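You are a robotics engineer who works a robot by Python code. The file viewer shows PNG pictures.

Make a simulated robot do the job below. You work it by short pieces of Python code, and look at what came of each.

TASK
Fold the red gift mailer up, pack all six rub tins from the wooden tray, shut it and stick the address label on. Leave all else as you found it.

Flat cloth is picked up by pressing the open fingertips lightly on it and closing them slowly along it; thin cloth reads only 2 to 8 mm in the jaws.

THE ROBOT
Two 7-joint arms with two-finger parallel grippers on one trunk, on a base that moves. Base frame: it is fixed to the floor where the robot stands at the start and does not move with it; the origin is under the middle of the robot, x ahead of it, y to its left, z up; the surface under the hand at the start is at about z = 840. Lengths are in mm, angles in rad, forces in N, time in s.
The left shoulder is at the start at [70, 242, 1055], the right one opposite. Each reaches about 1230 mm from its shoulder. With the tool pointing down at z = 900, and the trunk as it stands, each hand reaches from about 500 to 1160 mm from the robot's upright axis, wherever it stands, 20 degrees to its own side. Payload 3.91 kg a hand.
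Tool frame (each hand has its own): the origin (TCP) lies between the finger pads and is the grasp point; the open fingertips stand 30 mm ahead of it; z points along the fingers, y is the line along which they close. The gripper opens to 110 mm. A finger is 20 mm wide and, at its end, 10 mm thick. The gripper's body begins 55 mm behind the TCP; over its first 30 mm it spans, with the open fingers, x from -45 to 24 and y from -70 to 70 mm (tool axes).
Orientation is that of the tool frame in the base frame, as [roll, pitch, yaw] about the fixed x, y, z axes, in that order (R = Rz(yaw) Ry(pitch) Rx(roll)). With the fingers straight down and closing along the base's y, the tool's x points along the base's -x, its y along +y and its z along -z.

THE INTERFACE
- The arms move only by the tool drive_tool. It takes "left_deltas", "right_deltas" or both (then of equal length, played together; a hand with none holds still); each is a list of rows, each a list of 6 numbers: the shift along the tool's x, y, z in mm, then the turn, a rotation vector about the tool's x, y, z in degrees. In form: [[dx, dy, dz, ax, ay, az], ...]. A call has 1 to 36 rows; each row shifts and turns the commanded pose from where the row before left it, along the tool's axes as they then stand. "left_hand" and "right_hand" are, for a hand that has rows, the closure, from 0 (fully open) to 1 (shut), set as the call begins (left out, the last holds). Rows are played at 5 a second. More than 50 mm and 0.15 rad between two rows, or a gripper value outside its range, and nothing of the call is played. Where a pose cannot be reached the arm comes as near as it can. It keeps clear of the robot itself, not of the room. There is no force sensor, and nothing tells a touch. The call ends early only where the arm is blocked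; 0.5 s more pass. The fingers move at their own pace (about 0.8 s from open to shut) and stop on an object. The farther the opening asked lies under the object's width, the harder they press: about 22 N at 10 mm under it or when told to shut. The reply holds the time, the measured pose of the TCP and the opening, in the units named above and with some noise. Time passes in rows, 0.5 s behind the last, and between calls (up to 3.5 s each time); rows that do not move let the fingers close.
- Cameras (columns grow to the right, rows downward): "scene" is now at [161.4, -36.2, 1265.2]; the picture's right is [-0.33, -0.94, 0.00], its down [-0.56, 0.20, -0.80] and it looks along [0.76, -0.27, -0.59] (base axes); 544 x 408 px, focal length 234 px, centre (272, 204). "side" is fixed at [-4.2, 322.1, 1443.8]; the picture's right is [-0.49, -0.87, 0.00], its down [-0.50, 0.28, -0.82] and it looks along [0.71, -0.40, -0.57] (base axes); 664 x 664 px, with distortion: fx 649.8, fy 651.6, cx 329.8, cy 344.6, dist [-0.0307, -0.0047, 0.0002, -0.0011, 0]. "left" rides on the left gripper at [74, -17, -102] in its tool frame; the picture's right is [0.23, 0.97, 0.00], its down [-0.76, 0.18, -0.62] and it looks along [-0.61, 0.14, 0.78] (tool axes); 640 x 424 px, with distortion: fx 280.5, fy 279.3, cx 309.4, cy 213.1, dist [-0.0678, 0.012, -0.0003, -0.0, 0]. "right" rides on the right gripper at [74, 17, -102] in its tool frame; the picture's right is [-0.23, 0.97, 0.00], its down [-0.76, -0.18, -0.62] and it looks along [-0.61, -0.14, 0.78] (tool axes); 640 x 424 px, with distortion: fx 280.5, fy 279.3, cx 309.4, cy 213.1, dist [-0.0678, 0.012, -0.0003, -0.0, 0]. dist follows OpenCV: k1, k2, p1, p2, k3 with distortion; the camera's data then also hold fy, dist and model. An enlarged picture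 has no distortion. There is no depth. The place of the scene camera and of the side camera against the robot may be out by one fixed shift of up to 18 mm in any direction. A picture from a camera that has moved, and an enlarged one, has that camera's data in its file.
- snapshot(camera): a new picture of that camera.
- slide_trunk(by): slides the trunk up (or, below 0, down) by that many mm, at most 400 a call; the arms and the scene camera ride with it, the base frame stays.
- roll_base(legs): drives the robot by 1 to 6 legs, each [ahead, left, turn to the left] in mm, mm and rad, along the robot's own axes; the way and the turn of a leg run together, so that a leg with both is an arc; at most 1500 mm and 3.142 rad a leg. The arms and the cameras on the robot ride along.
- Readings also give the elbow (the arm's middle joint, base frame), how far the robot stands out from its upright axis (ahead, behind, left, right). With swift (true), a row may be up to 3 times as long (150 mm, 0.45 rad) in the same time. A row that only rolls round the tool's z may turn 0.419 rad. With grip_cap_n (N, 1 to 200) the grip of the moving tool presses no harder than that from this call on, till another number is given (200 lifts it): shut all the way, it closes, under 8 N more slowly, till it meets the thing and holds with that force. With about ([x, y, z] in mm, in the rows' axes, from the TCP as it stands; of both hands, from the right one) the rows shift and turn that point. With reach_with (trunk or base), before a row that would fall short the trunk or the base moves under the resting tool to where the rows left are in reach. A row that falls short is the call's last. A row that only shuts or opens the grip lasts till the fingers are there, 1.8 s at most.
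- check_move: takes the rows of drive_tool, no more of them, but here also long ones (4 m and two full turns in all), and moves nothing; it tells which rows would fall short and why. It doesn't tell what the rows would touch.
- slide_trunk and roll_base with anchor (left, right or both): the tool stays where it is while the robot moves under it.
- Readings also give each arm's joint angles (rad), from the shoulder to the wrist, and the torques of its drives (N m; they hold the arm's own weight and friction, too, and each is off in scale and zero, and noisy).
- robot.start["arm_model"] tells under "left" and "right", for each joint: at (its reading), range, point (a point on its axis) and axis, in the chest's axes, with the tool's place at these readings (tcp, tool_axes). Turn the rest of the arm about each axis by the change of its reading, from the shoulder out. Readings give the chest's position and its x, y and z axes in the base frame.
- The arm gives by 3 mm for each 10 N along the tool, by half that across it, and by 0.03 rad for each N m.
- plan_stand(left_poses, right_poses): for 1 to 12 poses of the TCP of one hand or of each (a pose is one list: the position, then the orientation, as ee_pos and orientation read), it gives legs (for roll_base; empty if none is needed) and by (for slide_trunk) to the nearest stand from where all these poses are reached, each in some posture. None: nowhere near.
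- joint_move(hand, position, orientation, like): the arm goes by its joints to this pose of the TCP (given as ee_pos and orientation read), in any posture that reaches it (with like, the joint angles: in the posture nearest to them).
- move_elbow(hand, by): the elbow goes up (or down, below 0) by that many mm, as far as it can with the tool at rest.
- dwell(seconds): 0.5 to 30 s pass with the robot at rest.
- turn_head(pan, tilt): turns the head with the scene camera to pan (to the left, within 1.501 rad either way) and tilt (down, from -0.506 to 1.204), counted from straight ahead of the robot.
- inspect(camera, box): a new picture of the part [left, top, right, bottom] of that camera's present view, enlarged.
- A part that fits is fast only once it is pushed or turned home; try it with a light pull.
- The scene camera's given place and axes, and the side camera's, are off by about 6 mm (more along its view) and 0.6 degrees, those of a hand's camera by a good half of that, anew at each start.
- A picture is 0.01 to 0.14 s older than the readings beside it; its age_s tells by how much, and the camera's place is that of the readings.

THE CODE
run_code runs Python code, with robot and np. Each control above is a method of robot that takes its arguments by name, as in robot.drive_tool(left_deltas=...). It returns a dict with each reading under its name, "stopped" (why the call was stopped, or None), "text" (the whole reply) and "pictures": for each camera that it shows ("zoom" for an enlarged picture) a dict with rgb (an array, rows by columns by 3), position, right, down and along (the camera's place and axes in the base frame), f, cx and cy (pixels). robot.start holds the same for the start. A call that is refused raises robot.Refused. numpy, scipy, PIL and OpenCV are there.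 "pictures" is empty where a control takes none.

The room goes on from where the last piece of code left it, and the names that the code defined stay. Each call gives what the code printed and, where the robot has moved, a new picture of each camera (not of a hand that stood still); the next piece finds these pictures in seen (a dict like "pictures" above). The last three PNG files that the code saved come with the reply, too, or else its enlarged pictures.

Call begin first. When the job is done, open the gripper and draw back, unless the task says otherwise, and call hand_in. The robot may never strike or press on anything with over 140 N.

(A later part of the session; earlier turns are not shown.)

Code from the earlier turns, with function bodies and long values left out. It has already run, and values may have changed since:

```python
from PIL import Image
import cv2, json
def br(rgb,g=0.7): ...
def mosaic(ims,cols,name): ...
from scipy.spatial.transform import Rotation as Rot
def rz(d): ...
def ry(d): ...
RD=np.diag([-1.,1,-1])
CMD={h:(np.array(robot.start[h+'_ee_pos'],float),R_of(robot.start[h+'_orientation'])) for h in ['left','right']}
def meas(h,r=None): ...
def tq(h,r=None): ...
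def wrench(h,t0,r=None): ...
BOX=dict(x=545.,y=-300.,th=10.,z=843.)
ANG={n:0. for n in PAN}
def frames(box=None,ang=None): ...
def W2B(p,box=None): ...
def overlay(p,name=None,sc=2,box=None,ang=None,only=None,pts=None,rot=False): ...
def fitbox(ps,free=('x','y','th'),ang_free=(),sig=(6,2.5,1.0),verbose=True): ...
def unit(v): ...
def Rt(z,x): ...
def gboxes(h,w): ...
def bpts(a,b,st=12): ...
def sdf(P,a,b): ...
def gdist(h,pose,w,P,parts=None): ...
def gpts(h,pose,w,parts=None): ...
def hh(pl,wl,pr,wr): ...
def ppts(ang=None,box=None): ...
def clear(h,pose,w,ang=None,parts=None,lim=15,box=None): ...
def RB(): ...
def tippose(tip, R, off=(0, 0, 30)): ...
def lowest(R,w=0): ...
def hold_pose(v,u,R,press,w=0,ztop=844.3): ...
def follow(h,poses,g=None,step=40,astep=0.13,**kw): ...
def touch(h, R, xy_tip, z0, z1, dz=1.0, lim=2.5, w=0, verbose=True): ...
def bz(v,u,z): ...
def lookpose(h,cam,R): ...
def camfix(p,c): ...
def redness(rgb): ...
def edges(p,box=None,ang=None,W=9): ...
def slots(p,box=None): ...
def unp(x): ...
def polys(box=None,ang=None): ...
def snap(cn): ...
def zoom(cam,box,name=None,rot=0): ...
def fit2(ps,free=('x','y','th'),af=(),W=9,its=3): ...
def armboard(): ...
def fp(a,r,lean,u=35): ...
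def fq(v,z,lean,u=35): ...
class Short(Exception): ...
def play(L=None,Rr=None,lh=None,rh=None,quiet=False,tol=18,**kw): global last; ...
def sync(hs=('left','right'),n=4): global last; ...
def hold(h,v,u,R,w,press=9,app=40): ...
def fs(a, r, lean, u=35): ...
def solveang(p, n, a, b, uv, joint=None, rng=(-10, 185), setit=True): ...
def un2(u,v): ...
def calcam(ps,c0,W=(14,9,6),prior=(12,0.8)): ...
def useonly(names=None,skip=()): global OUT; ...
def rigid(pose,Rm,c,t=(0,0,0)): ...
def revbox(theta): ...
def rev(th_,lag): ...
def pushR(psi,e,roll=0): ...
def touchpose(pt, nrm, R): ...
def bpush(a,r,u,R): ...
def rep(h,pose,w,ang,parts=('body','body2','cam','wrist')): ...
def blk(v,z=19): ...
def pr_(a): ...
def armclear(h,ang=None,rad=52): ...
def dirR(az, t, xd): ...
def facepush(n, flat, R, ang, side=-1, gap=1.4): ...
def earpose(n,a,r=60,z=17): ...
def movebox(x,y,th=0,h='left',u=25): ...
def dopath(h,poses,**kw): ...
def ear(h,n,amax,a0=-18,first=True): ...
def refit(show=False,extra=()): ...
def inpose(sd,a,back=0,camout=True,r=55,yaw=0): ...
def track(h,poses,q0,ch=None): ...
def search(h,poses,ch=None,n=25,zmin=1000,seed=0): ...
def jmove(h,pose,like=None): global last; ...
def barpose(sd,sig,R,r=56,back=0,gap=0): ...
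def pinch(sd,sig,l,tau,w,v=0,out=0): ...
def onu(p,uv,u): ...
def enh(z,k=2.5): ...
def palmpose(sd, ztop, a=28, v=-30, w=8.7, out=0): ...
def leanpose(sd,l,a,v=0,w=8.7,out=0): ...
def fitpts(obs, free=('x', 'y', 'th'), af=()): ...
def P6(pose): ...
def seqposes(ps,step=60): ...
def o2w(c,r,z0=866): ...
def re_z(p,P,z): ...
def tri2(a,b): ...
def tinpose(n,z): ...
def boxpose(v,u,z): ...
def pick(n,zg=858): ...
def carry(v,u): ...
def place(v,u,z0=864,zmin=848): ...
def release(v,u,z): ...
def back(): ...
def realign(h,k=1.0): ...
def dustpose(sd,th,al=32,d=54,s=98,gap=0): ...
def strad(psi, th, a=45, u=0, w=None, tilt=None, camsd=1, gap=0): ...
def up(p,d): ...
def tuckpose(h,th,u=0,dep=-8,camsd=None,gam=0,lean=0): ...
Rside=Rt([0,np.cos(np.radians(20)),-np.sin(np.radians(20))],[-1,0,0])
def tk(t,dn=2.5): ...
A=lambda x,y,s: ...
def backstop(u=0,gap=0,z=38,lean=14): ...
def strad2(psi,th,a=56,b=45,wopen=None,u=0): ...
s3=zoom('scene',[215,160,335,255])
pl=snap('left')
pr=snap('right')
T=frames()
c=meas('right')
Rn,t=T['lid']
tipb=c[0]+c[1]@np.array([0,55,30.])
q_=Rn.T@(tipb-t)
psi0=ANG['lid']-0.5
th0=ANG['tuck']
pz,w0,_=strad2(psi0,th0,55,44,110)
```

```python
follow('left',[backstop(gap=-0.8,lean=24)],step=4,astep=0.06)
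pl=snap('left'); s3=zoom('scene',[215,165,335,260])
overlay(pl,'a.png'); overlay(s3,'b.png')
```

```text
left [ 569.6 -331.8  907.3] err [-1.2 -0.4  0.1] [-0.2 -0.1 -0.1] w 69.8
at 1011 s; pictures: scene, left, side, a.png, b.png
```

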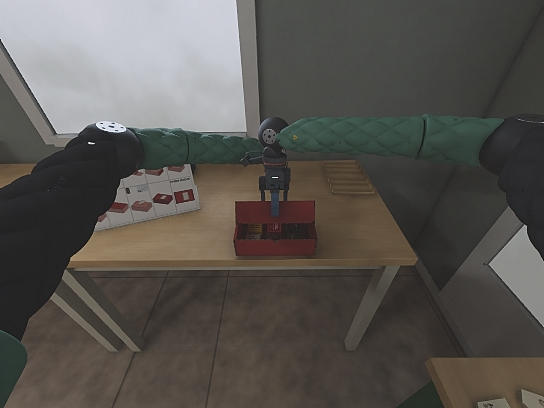

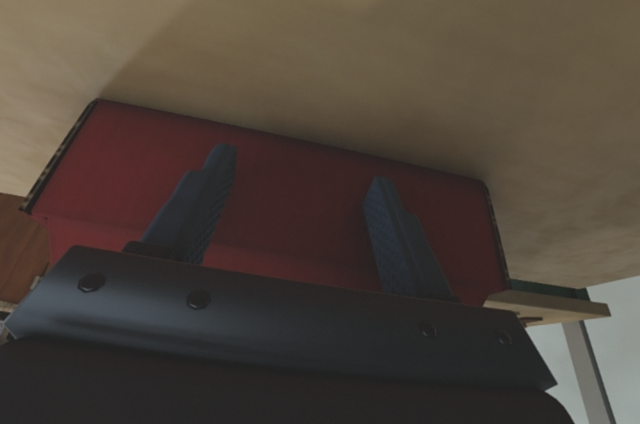

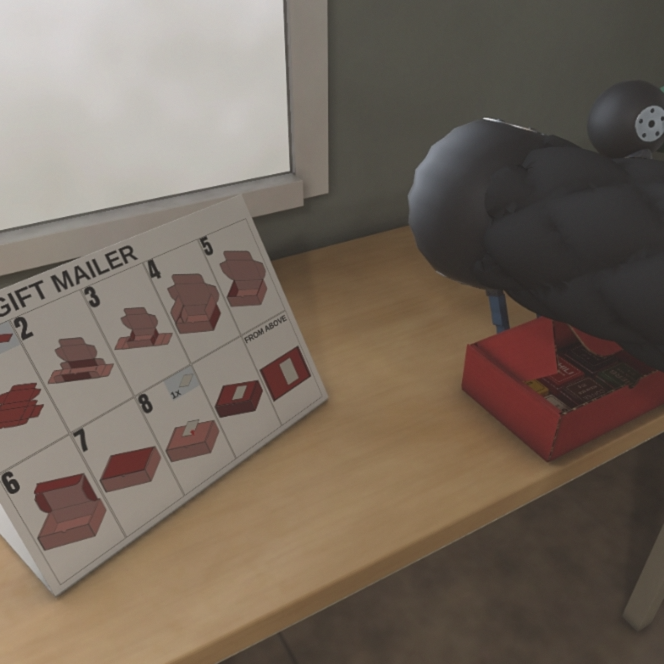

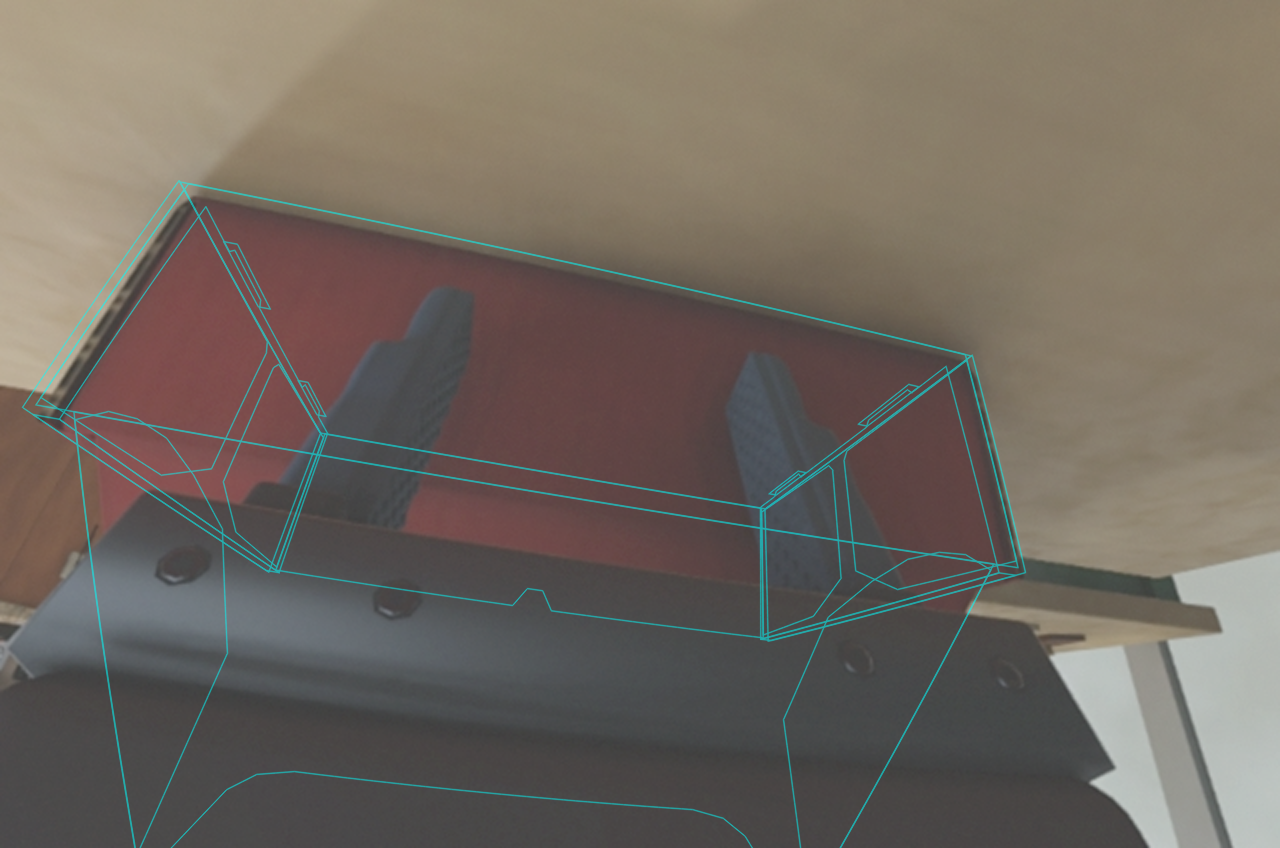

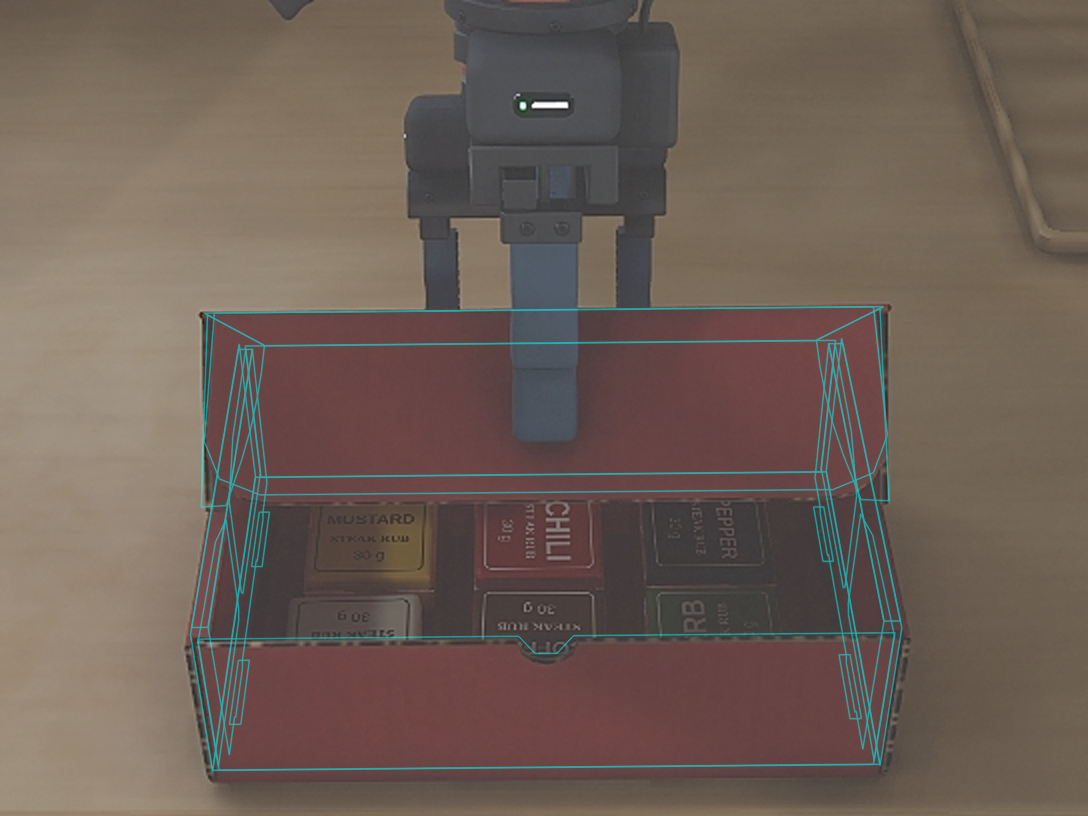

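```python
for ps,th in [(48,69),(49,77),(50,85),(51,92),(52,99),(53,106)]:
    pz,w_,an=strad2(ps,th,55,44); wc=w_-3.0*(th-66)/40
    follow('right',[pz],g=1-wc/110,step=8,astep=0.06); print(ps,th,round(w_,1),round(wc,1))
ANG.update(an)
pl=snap('left'); s3=zoom('scene',[215,165,335,260]); sd=zoom('side',[430,260,664,494])
mosaic([overlay(pl,sc=1),overlay(snap('right'),sc=1)],2,'a.png'); overlay(s3,'b.png'); overlay(sd,'c.png',sc=1.5)
```

```text
right [ 429.5 -333.2 1031.3] err [-2.3 -1.3  0.8] [-0.1  0.4 -0.2] w 81.7
48 69 82.2 81.9
right [ 429.4 -332.3 1027.5] err [-0.4 -0.4  1.4] [-0.1  0.4  0.2] w 77.9
49 77 78.1 77.3
right [ 427.3 -331.9 1024. ] err [-0.9  0.   2.1] [-0.   0.6  0.1] w 72.4
50 85 73.8 72.3
right [ 425.1 -332.9 1019.6] err [-1.9 -1.   1.6] [0.2 0.7 0. ] w 68.4
51 92 69.6 67.7
right [ 425.3 -332.2 1015.9] err [-0.8 -0.3  1.5] [0.2 0.7 0.1] w 62.3
52 99 65.3 62.8
right [ 423.2 -333.  1011.7] err [-2.4 -1.1  0.7] [0.1 0.7 0.1] w 57.2
53 106 60.7 57.7
at 1016 s; pictures: scene, right, side, a.png, b.png, c.png
```

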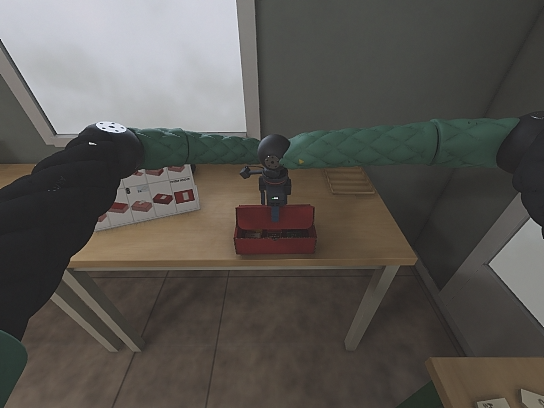

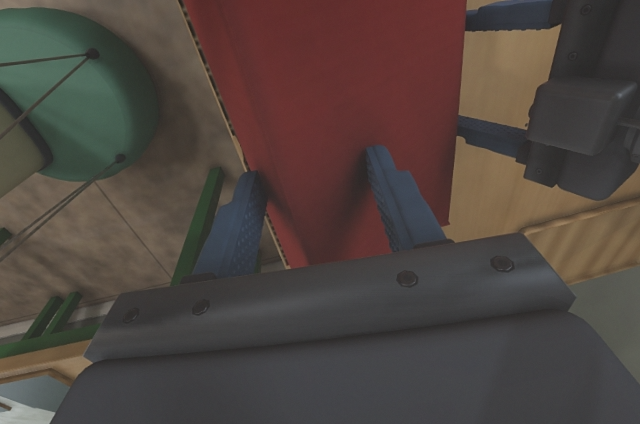

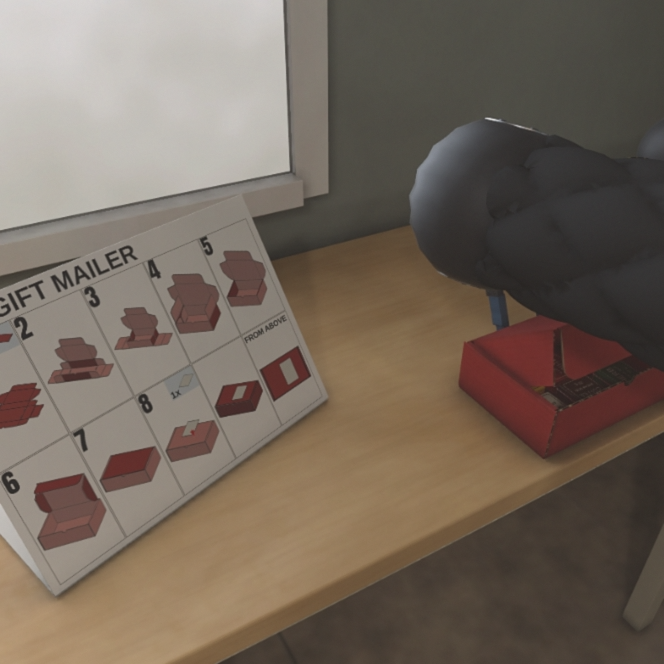

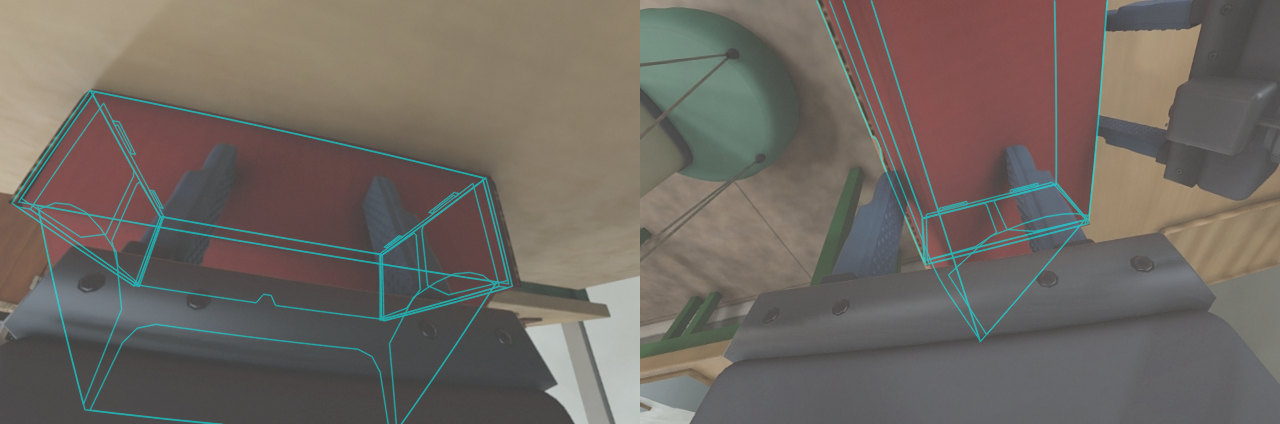

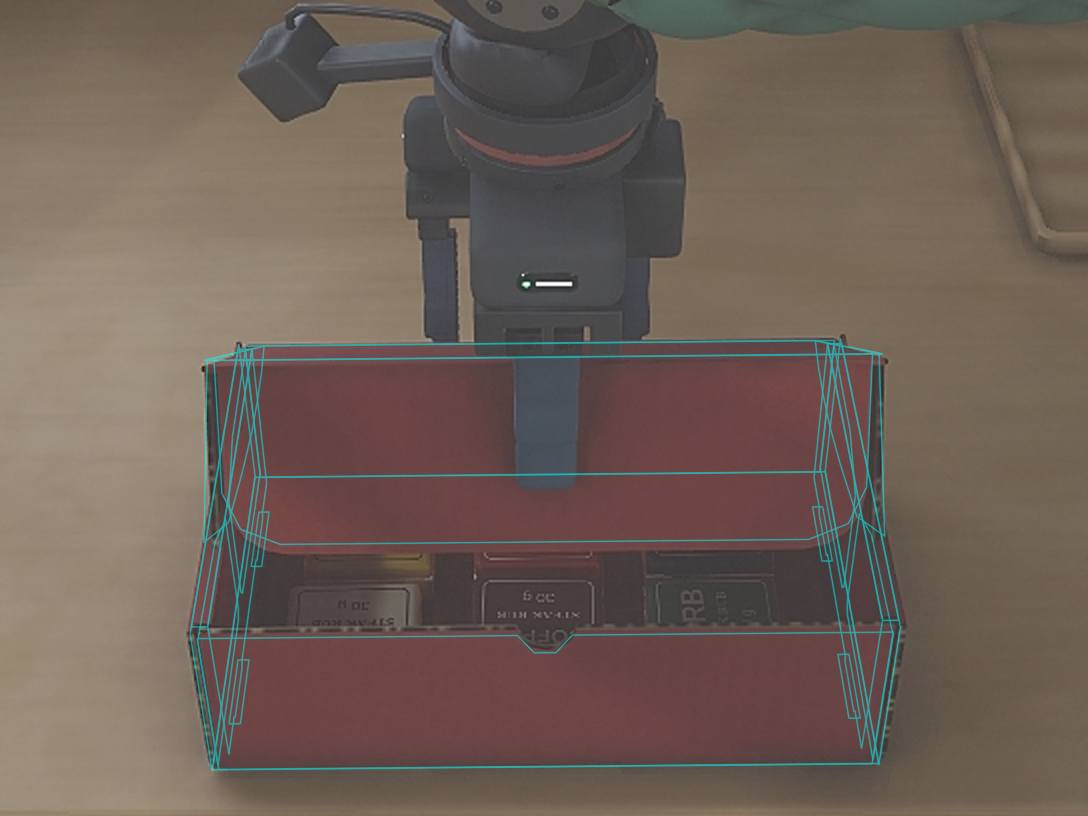

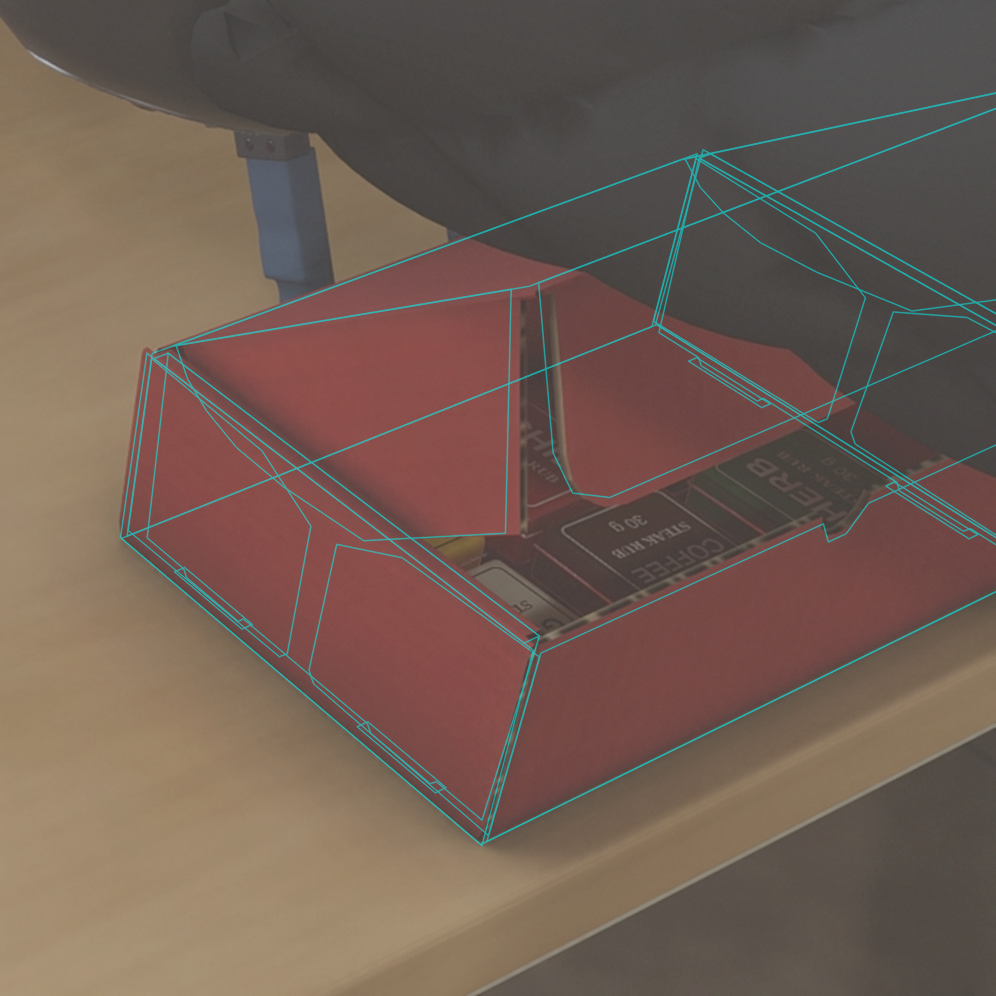

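```python
follow('right',[strad2(ps,106,55,44)[0] for ps in (55,57,59,61,63)],step=5)
sd=zoom('side',[520,350,664,460]); s3=zoom('scene',[225,200,325,262])
ims=[br(sd['rgb'])[:500],br(s3['rgb'])]
ims.append(br(snap('right')['rgb']))
mosaic(ims,2,'a.png')
```

```text
right [ 409.7 -333.2  988.9] err [-1.7 -1.2  0.6] [0.1 0.4 0. ] w 58.6
at 1019 s; pictures: scene, right, side, a.png
```

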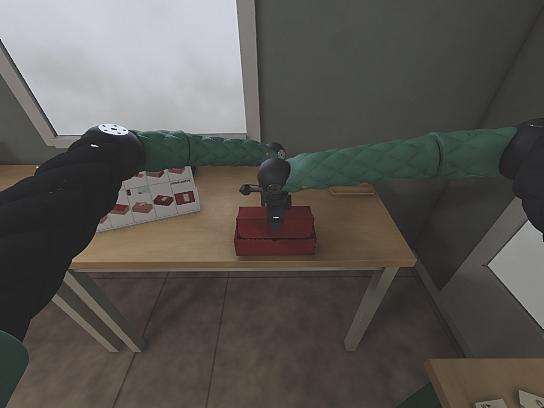

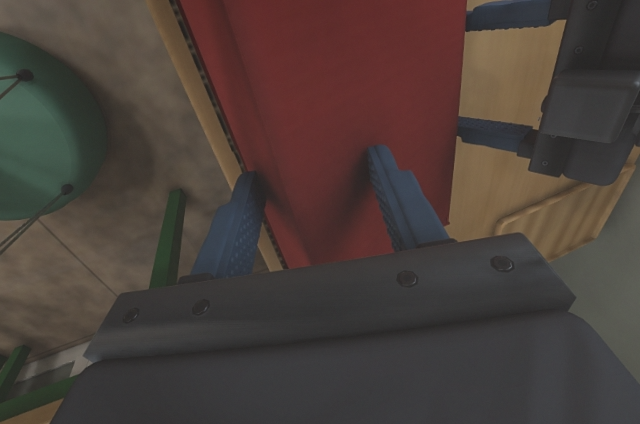

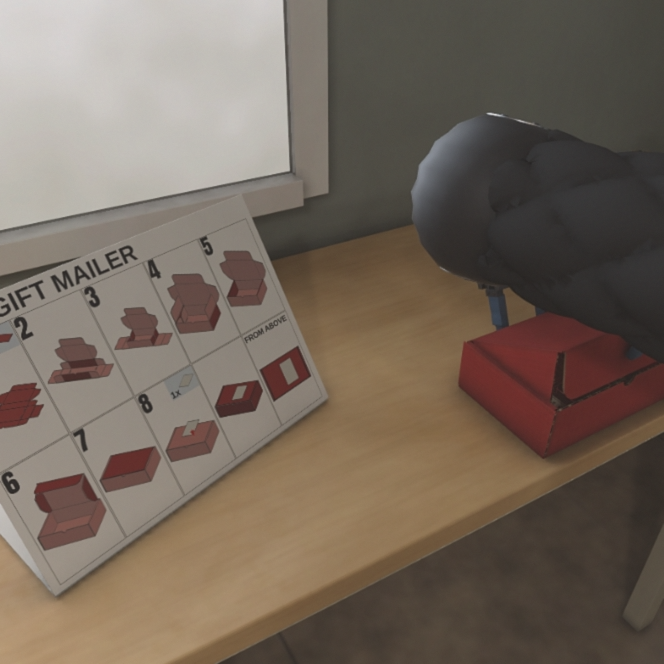

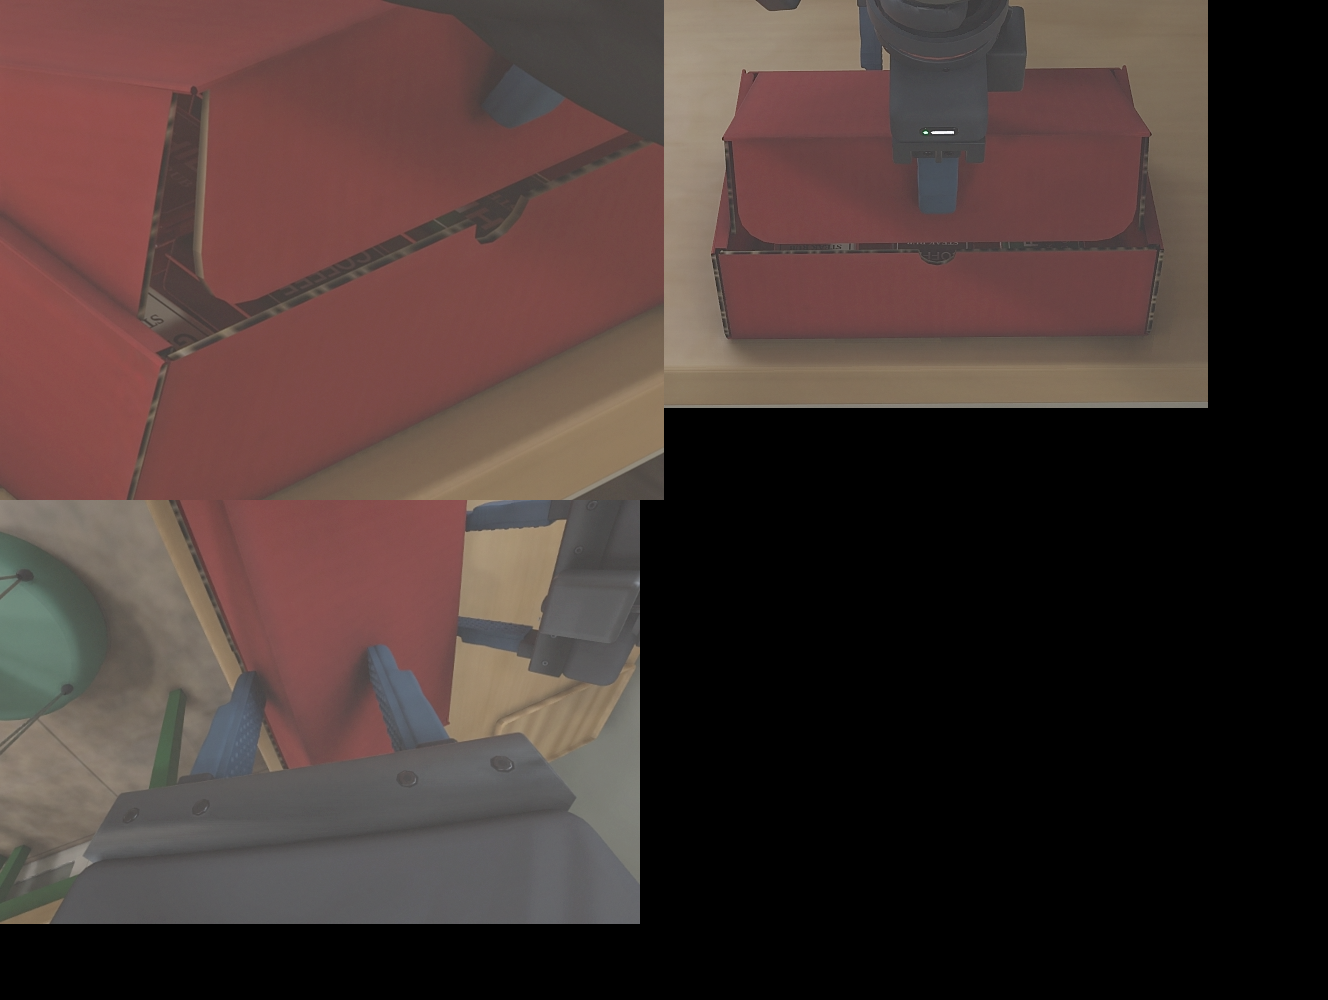

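```python
follow('right',[strad2(ps,106,55,44)[0] for ps in (65,67,69)],step=5)
ims=[br(zoom('side',[520,350,664,460])['rgb'])[:480]]
for w_ in (64,70,77):
    play(Rr=[strad2(69.5,106,55,44,w_+1.5)[0]],rh=1-w_/110)
ims+=[br(zoom('side',[520,350,664,460])['rgb'])[:480],br(zoom('scene',[225,200,325,262])['rgb']),br(snap('right')['rgb'])]
mosaic(ims,2,'a.png')
```

```text
right [ 403.9 -332.   974.8] err [-1.   0.   1.1] [-0.1  0.6 -0.2] w 58.2
right [ 400.  -332.6  972.8] err [-2.2 -0.6  1.4] [ 0.1  0.4 -0. ] w 64.6
right [ 398.4 -332.7  972. ] err [-1.1 -0.7  1.8] [ 0.1  0.4 -0. ] w 69.7
right [ 395.8 -331.7  970. ] err [-0.5  0.3  1.2] [ 0.1  0.4 -0. ] w 76.5
at 1022 s; pictures: scene, right, side, a.png
```

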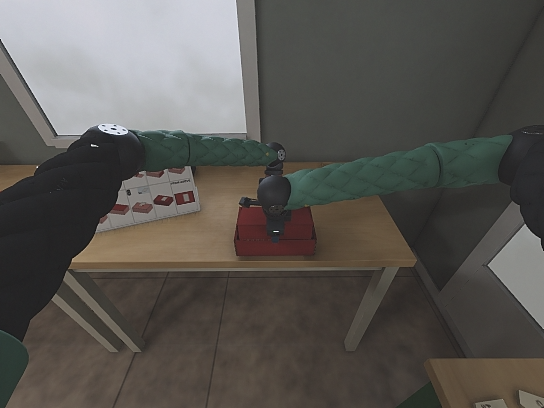

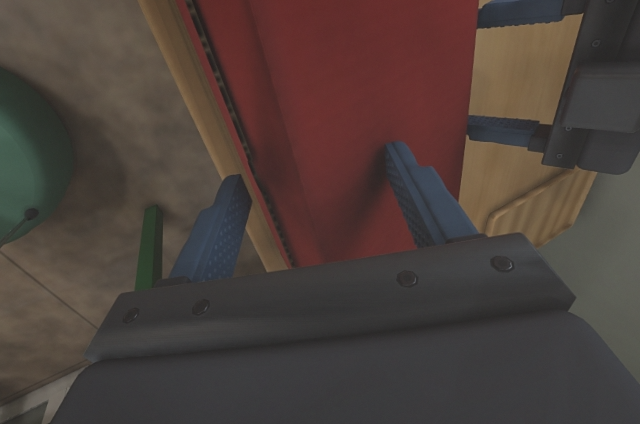

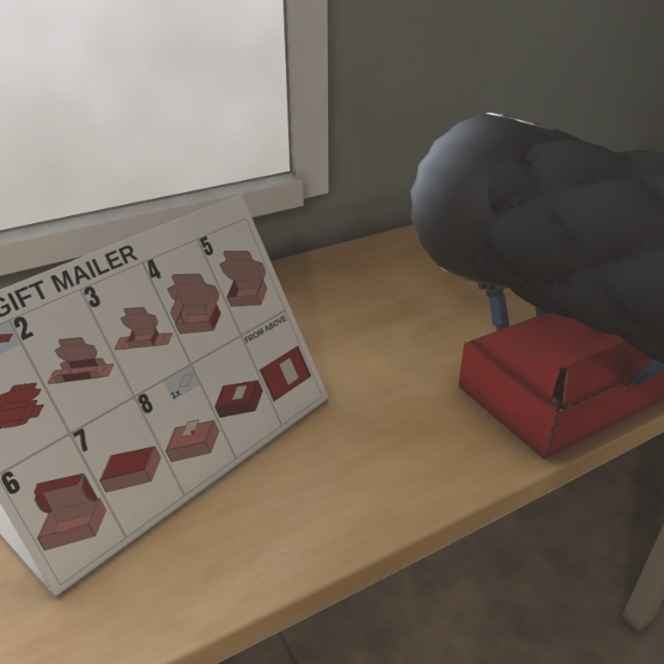

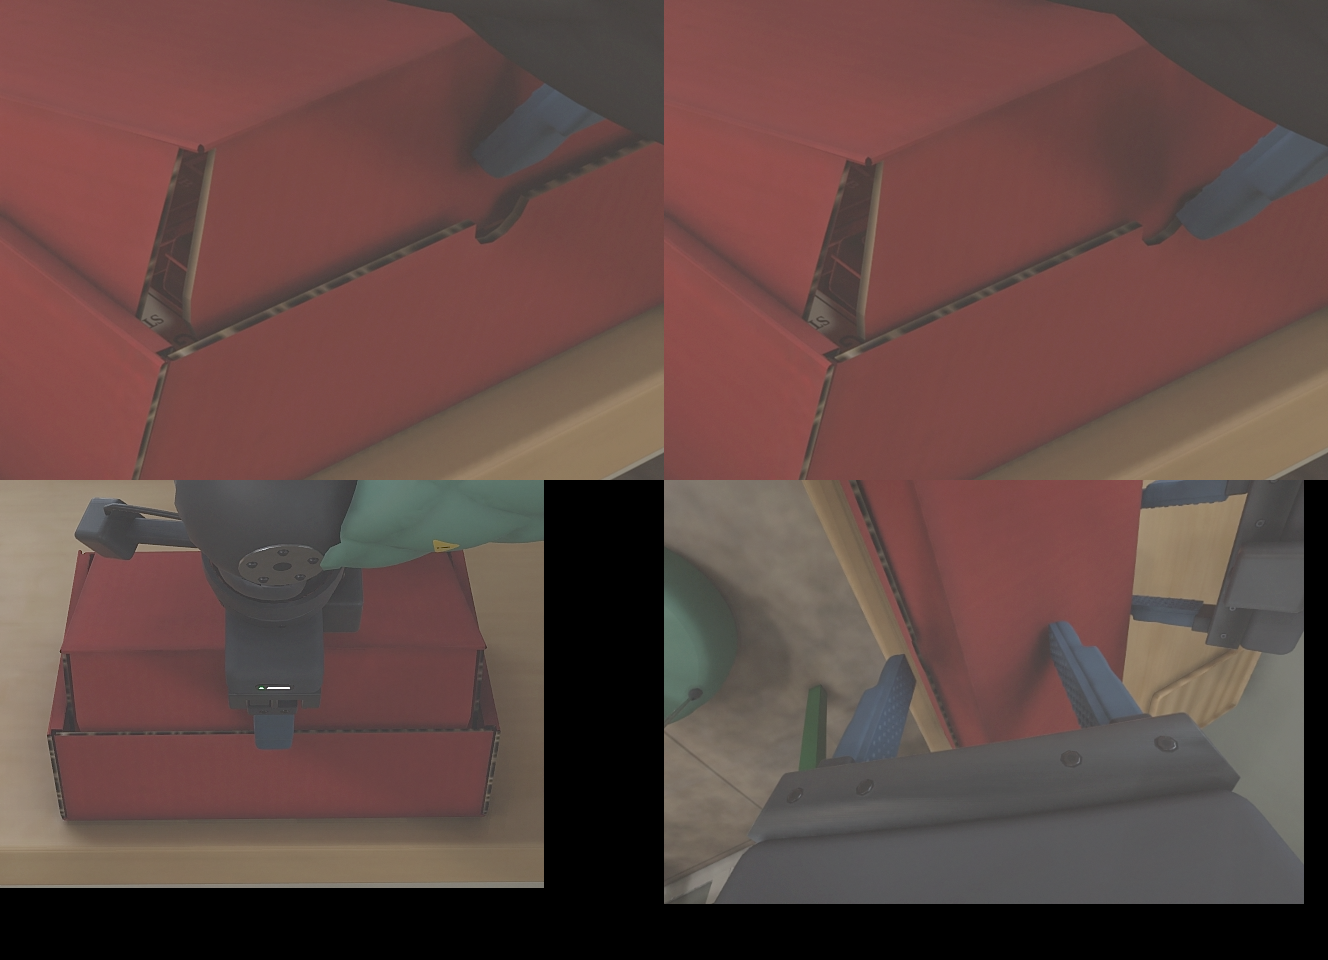

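```python
def lidpush(ps,tilt,w=77,a=55): return strad(ps,90,a=a,w=w,tilt=tilt,gap=-0.5)[0]
t0=None
follow('right',[lidpush(72,24),lidpush(75,18),lidpush(78,12),lidpush(81,7),lidpush(84,4)],step=6,astep=0.07)
t0=tq('right')
for ps in (87,89,90.5,92):
    follow('right',[lidpush(ps,3)],step=3); F=wrench('right',t0); c=meas('right'); print(ps,F,'tip z',round((c[0]+c[1]@[0,38.5,30])[2]-BOX['z'],1))
    if F[2]>10: break
mosaic([br(zoom('side',[440,290,664,470])['rgb'])[:530],br(zoom('scene',[225,195,325,265])['rgb']),br(snap('right')['rgb']),br(snap('left')['rgb'])],2,'a.png')
```

```text
right [ 397.2 -333.3  958.8] err [-0.2 -1.3  0.7] [-0.2  0.2  0. ] w 76.5
right [ 396.6 -332.6  955.7] err [-0.8 -0.6  2.6] [-0.1  0.1  0. ] w 77.0
87 [ 1.1 -0.4  4. ] tip z 85.9
right [ 395.5 -332.   950.3] err [-1.8  0.   1.1] [-0.   0.3 -0. ] w 76.4
89 [-0.1 -0.3  1.8] tip z 80.4
right [ 395.7 -332.8  948.2] err [-1.5 -0.8  1.9] [ 0.1  0.4 -0. ] w 76.3
90.5 [ 0.5 -0.3  1.3] tip z 78.2
right [ 396.  -332.2  944.1] err [-1.3 -0.2  0.7] [ 0.1  0.4 -0. ] w 76.3
92 [ 0.6 -1.4  2.4] tip z 74.1
at 1027 s; pictures: scene, right, side, a.png
```

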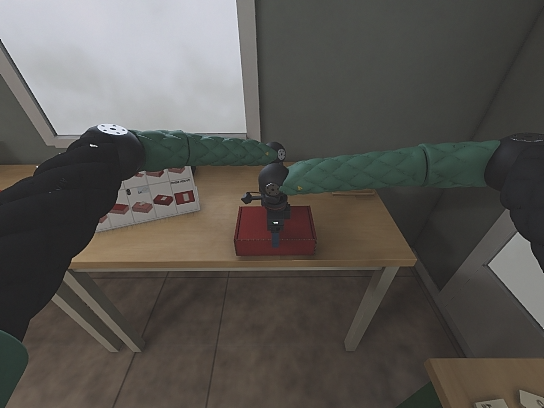

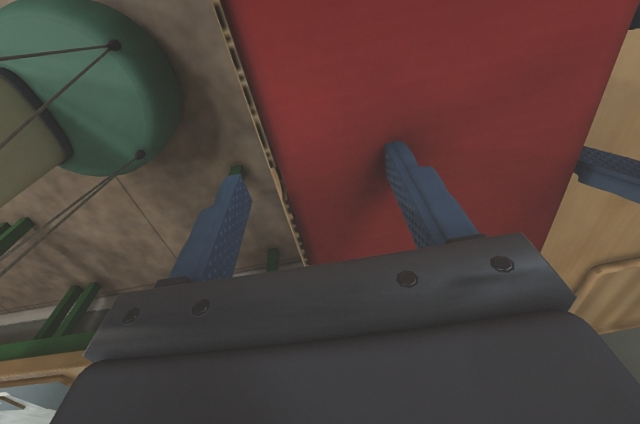

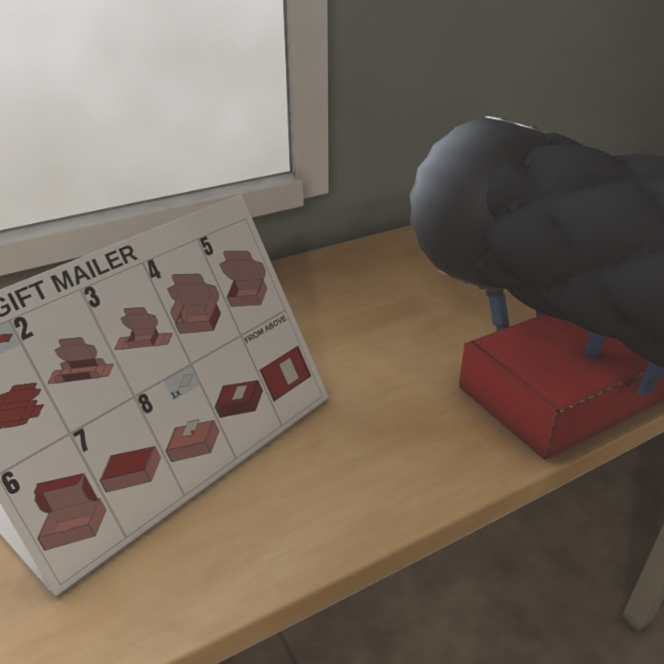

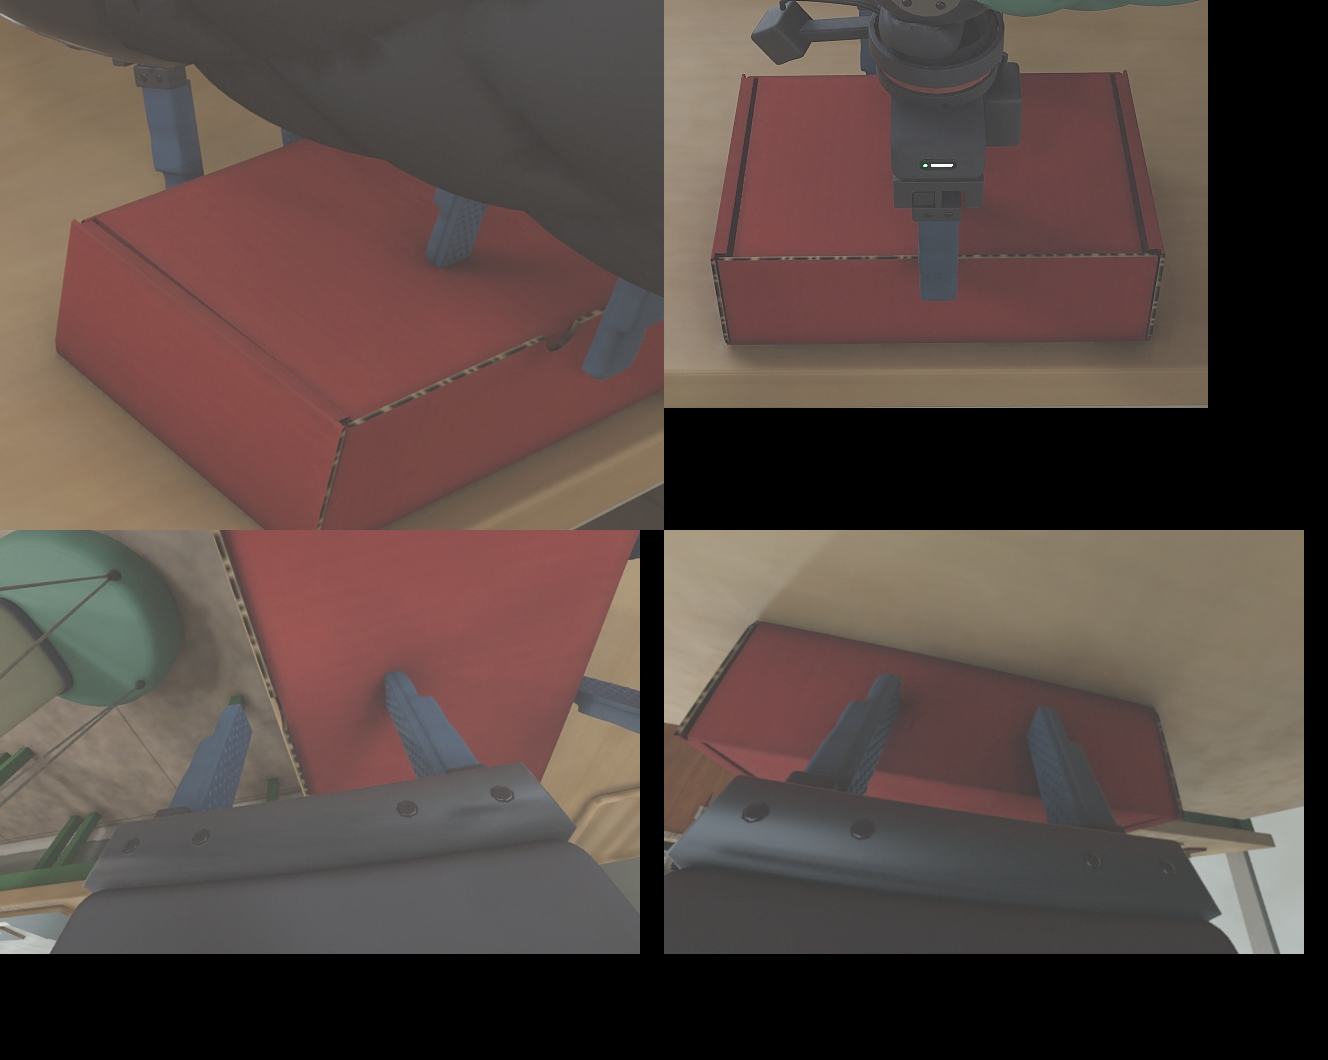

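```python
c=CMD['right']; follow('right',[up(c,[0,0,15])],step=3); follow('right',[up(c,[-20,0,90]),(np.array([380.,-560,1100]),rz(-45)@RD),(np.array([380.,-640,1000]),Rside)],g=0.0)
follow('left',[backstop(gap=15,lean=20),up(backstop(gap=30),[0,0,110]),(np.array([620.,-200,1060]),rz(150)@RD),(np.array([540.,-110,1100]),rz(90)@RD),(np.array([400.,-60,1150]),RD)],step=35)
last=robot.dwell(seconds=5)
ANG.update(lid=90.5,tuck=90,DL=88,DR=88,F=89)
pr=snap('right'); s3=zoom('scene',[225,195,325,265])
overlay(s3,'a.png',only=('lid','F','SL','SR')); overlay(pr,'b.png',only=('lid','F','SL','SR'))
```

```text
right [ 396.4 -332.6  960.7] err [-0.9 -0.6  2.3] [-0.1  0.4  0. ] w 76.9
right [ 379.3 -641.9 1002.5] err [-0.7 -1.9  2.5] [-0.2  0.5  0. ] w 109.8
left [ 398.8  -58.8 1149.4] err [-1.2  1.2 -0.6] [ 0.  -0.2 -0. ] w 69.8
at 1045 s; pictures: scene, right, left, side, a.png, b.png
```

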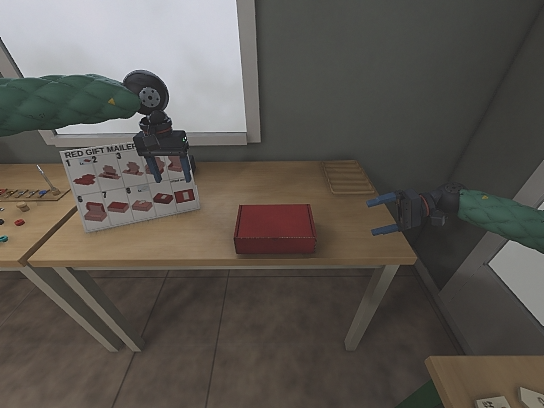

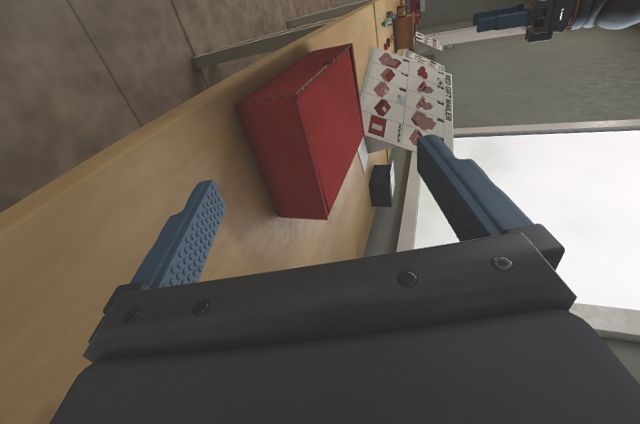

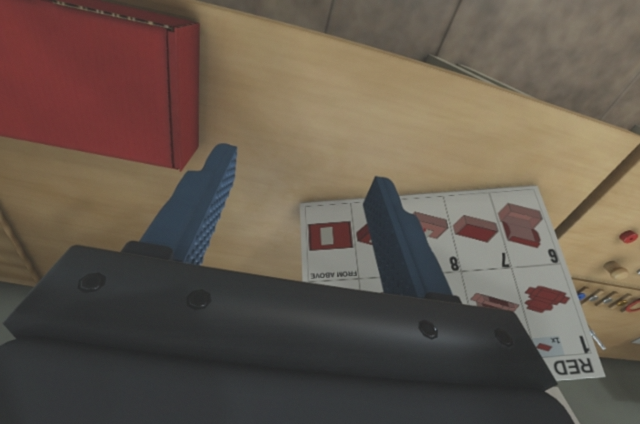

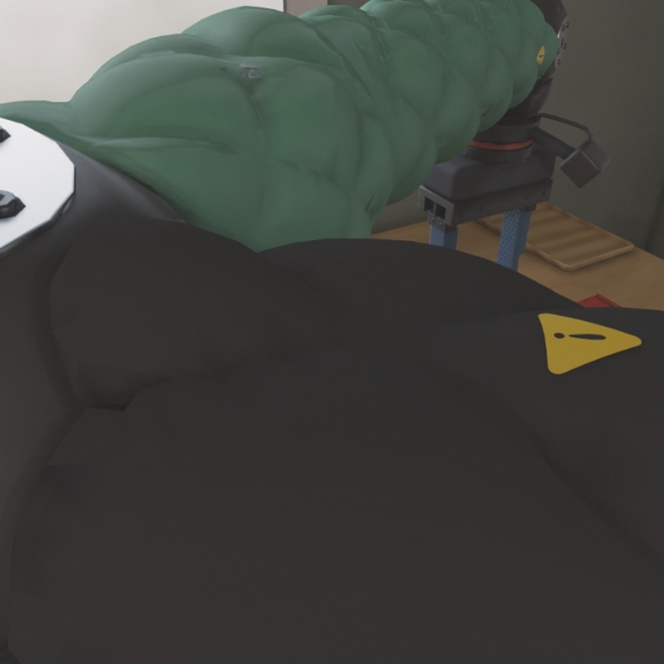

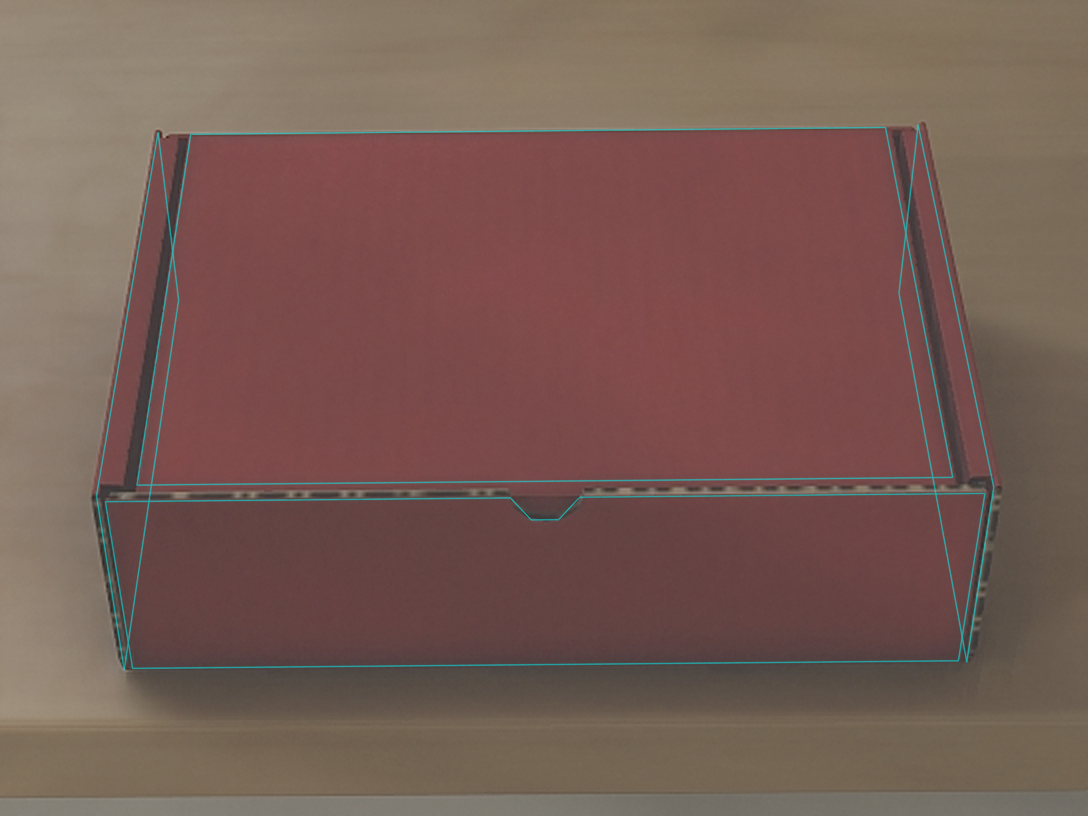

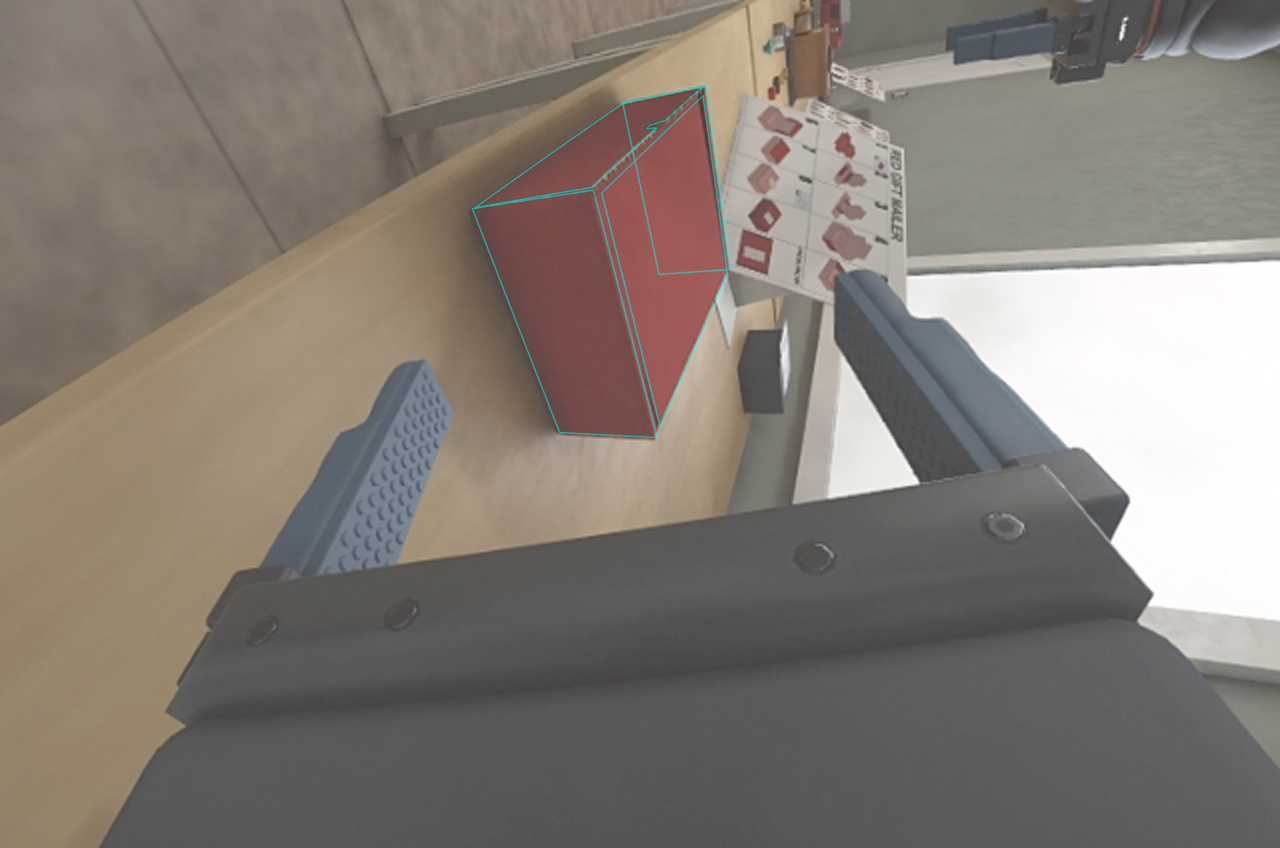

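```python
follow('left',[(np.array([430.,20,1010]),ry(-20)@RD)],g=0.0)
p=snap('left')
z1=zoom('left',[190,40,450,215])
zd=zoom('right',[355,150,410,215])
Image.fromarray(cv2.resize(br(z1['rgb'])[::-1,::-1],None,fx=2,fy=2,interpolation=cv2.INTER_CUBIC)).save('a.png')
Image.fromarray(np.rot90(br(zd['rgb']))).save('b.png')
```

```text
left [ 429.2   20.8 1010.1] err [-0.8  0.8  0.1] [-0.2  0.2 -0. ] w 109.7
at 1047 s; pictures: scene, left, side, a.png, b.png
```

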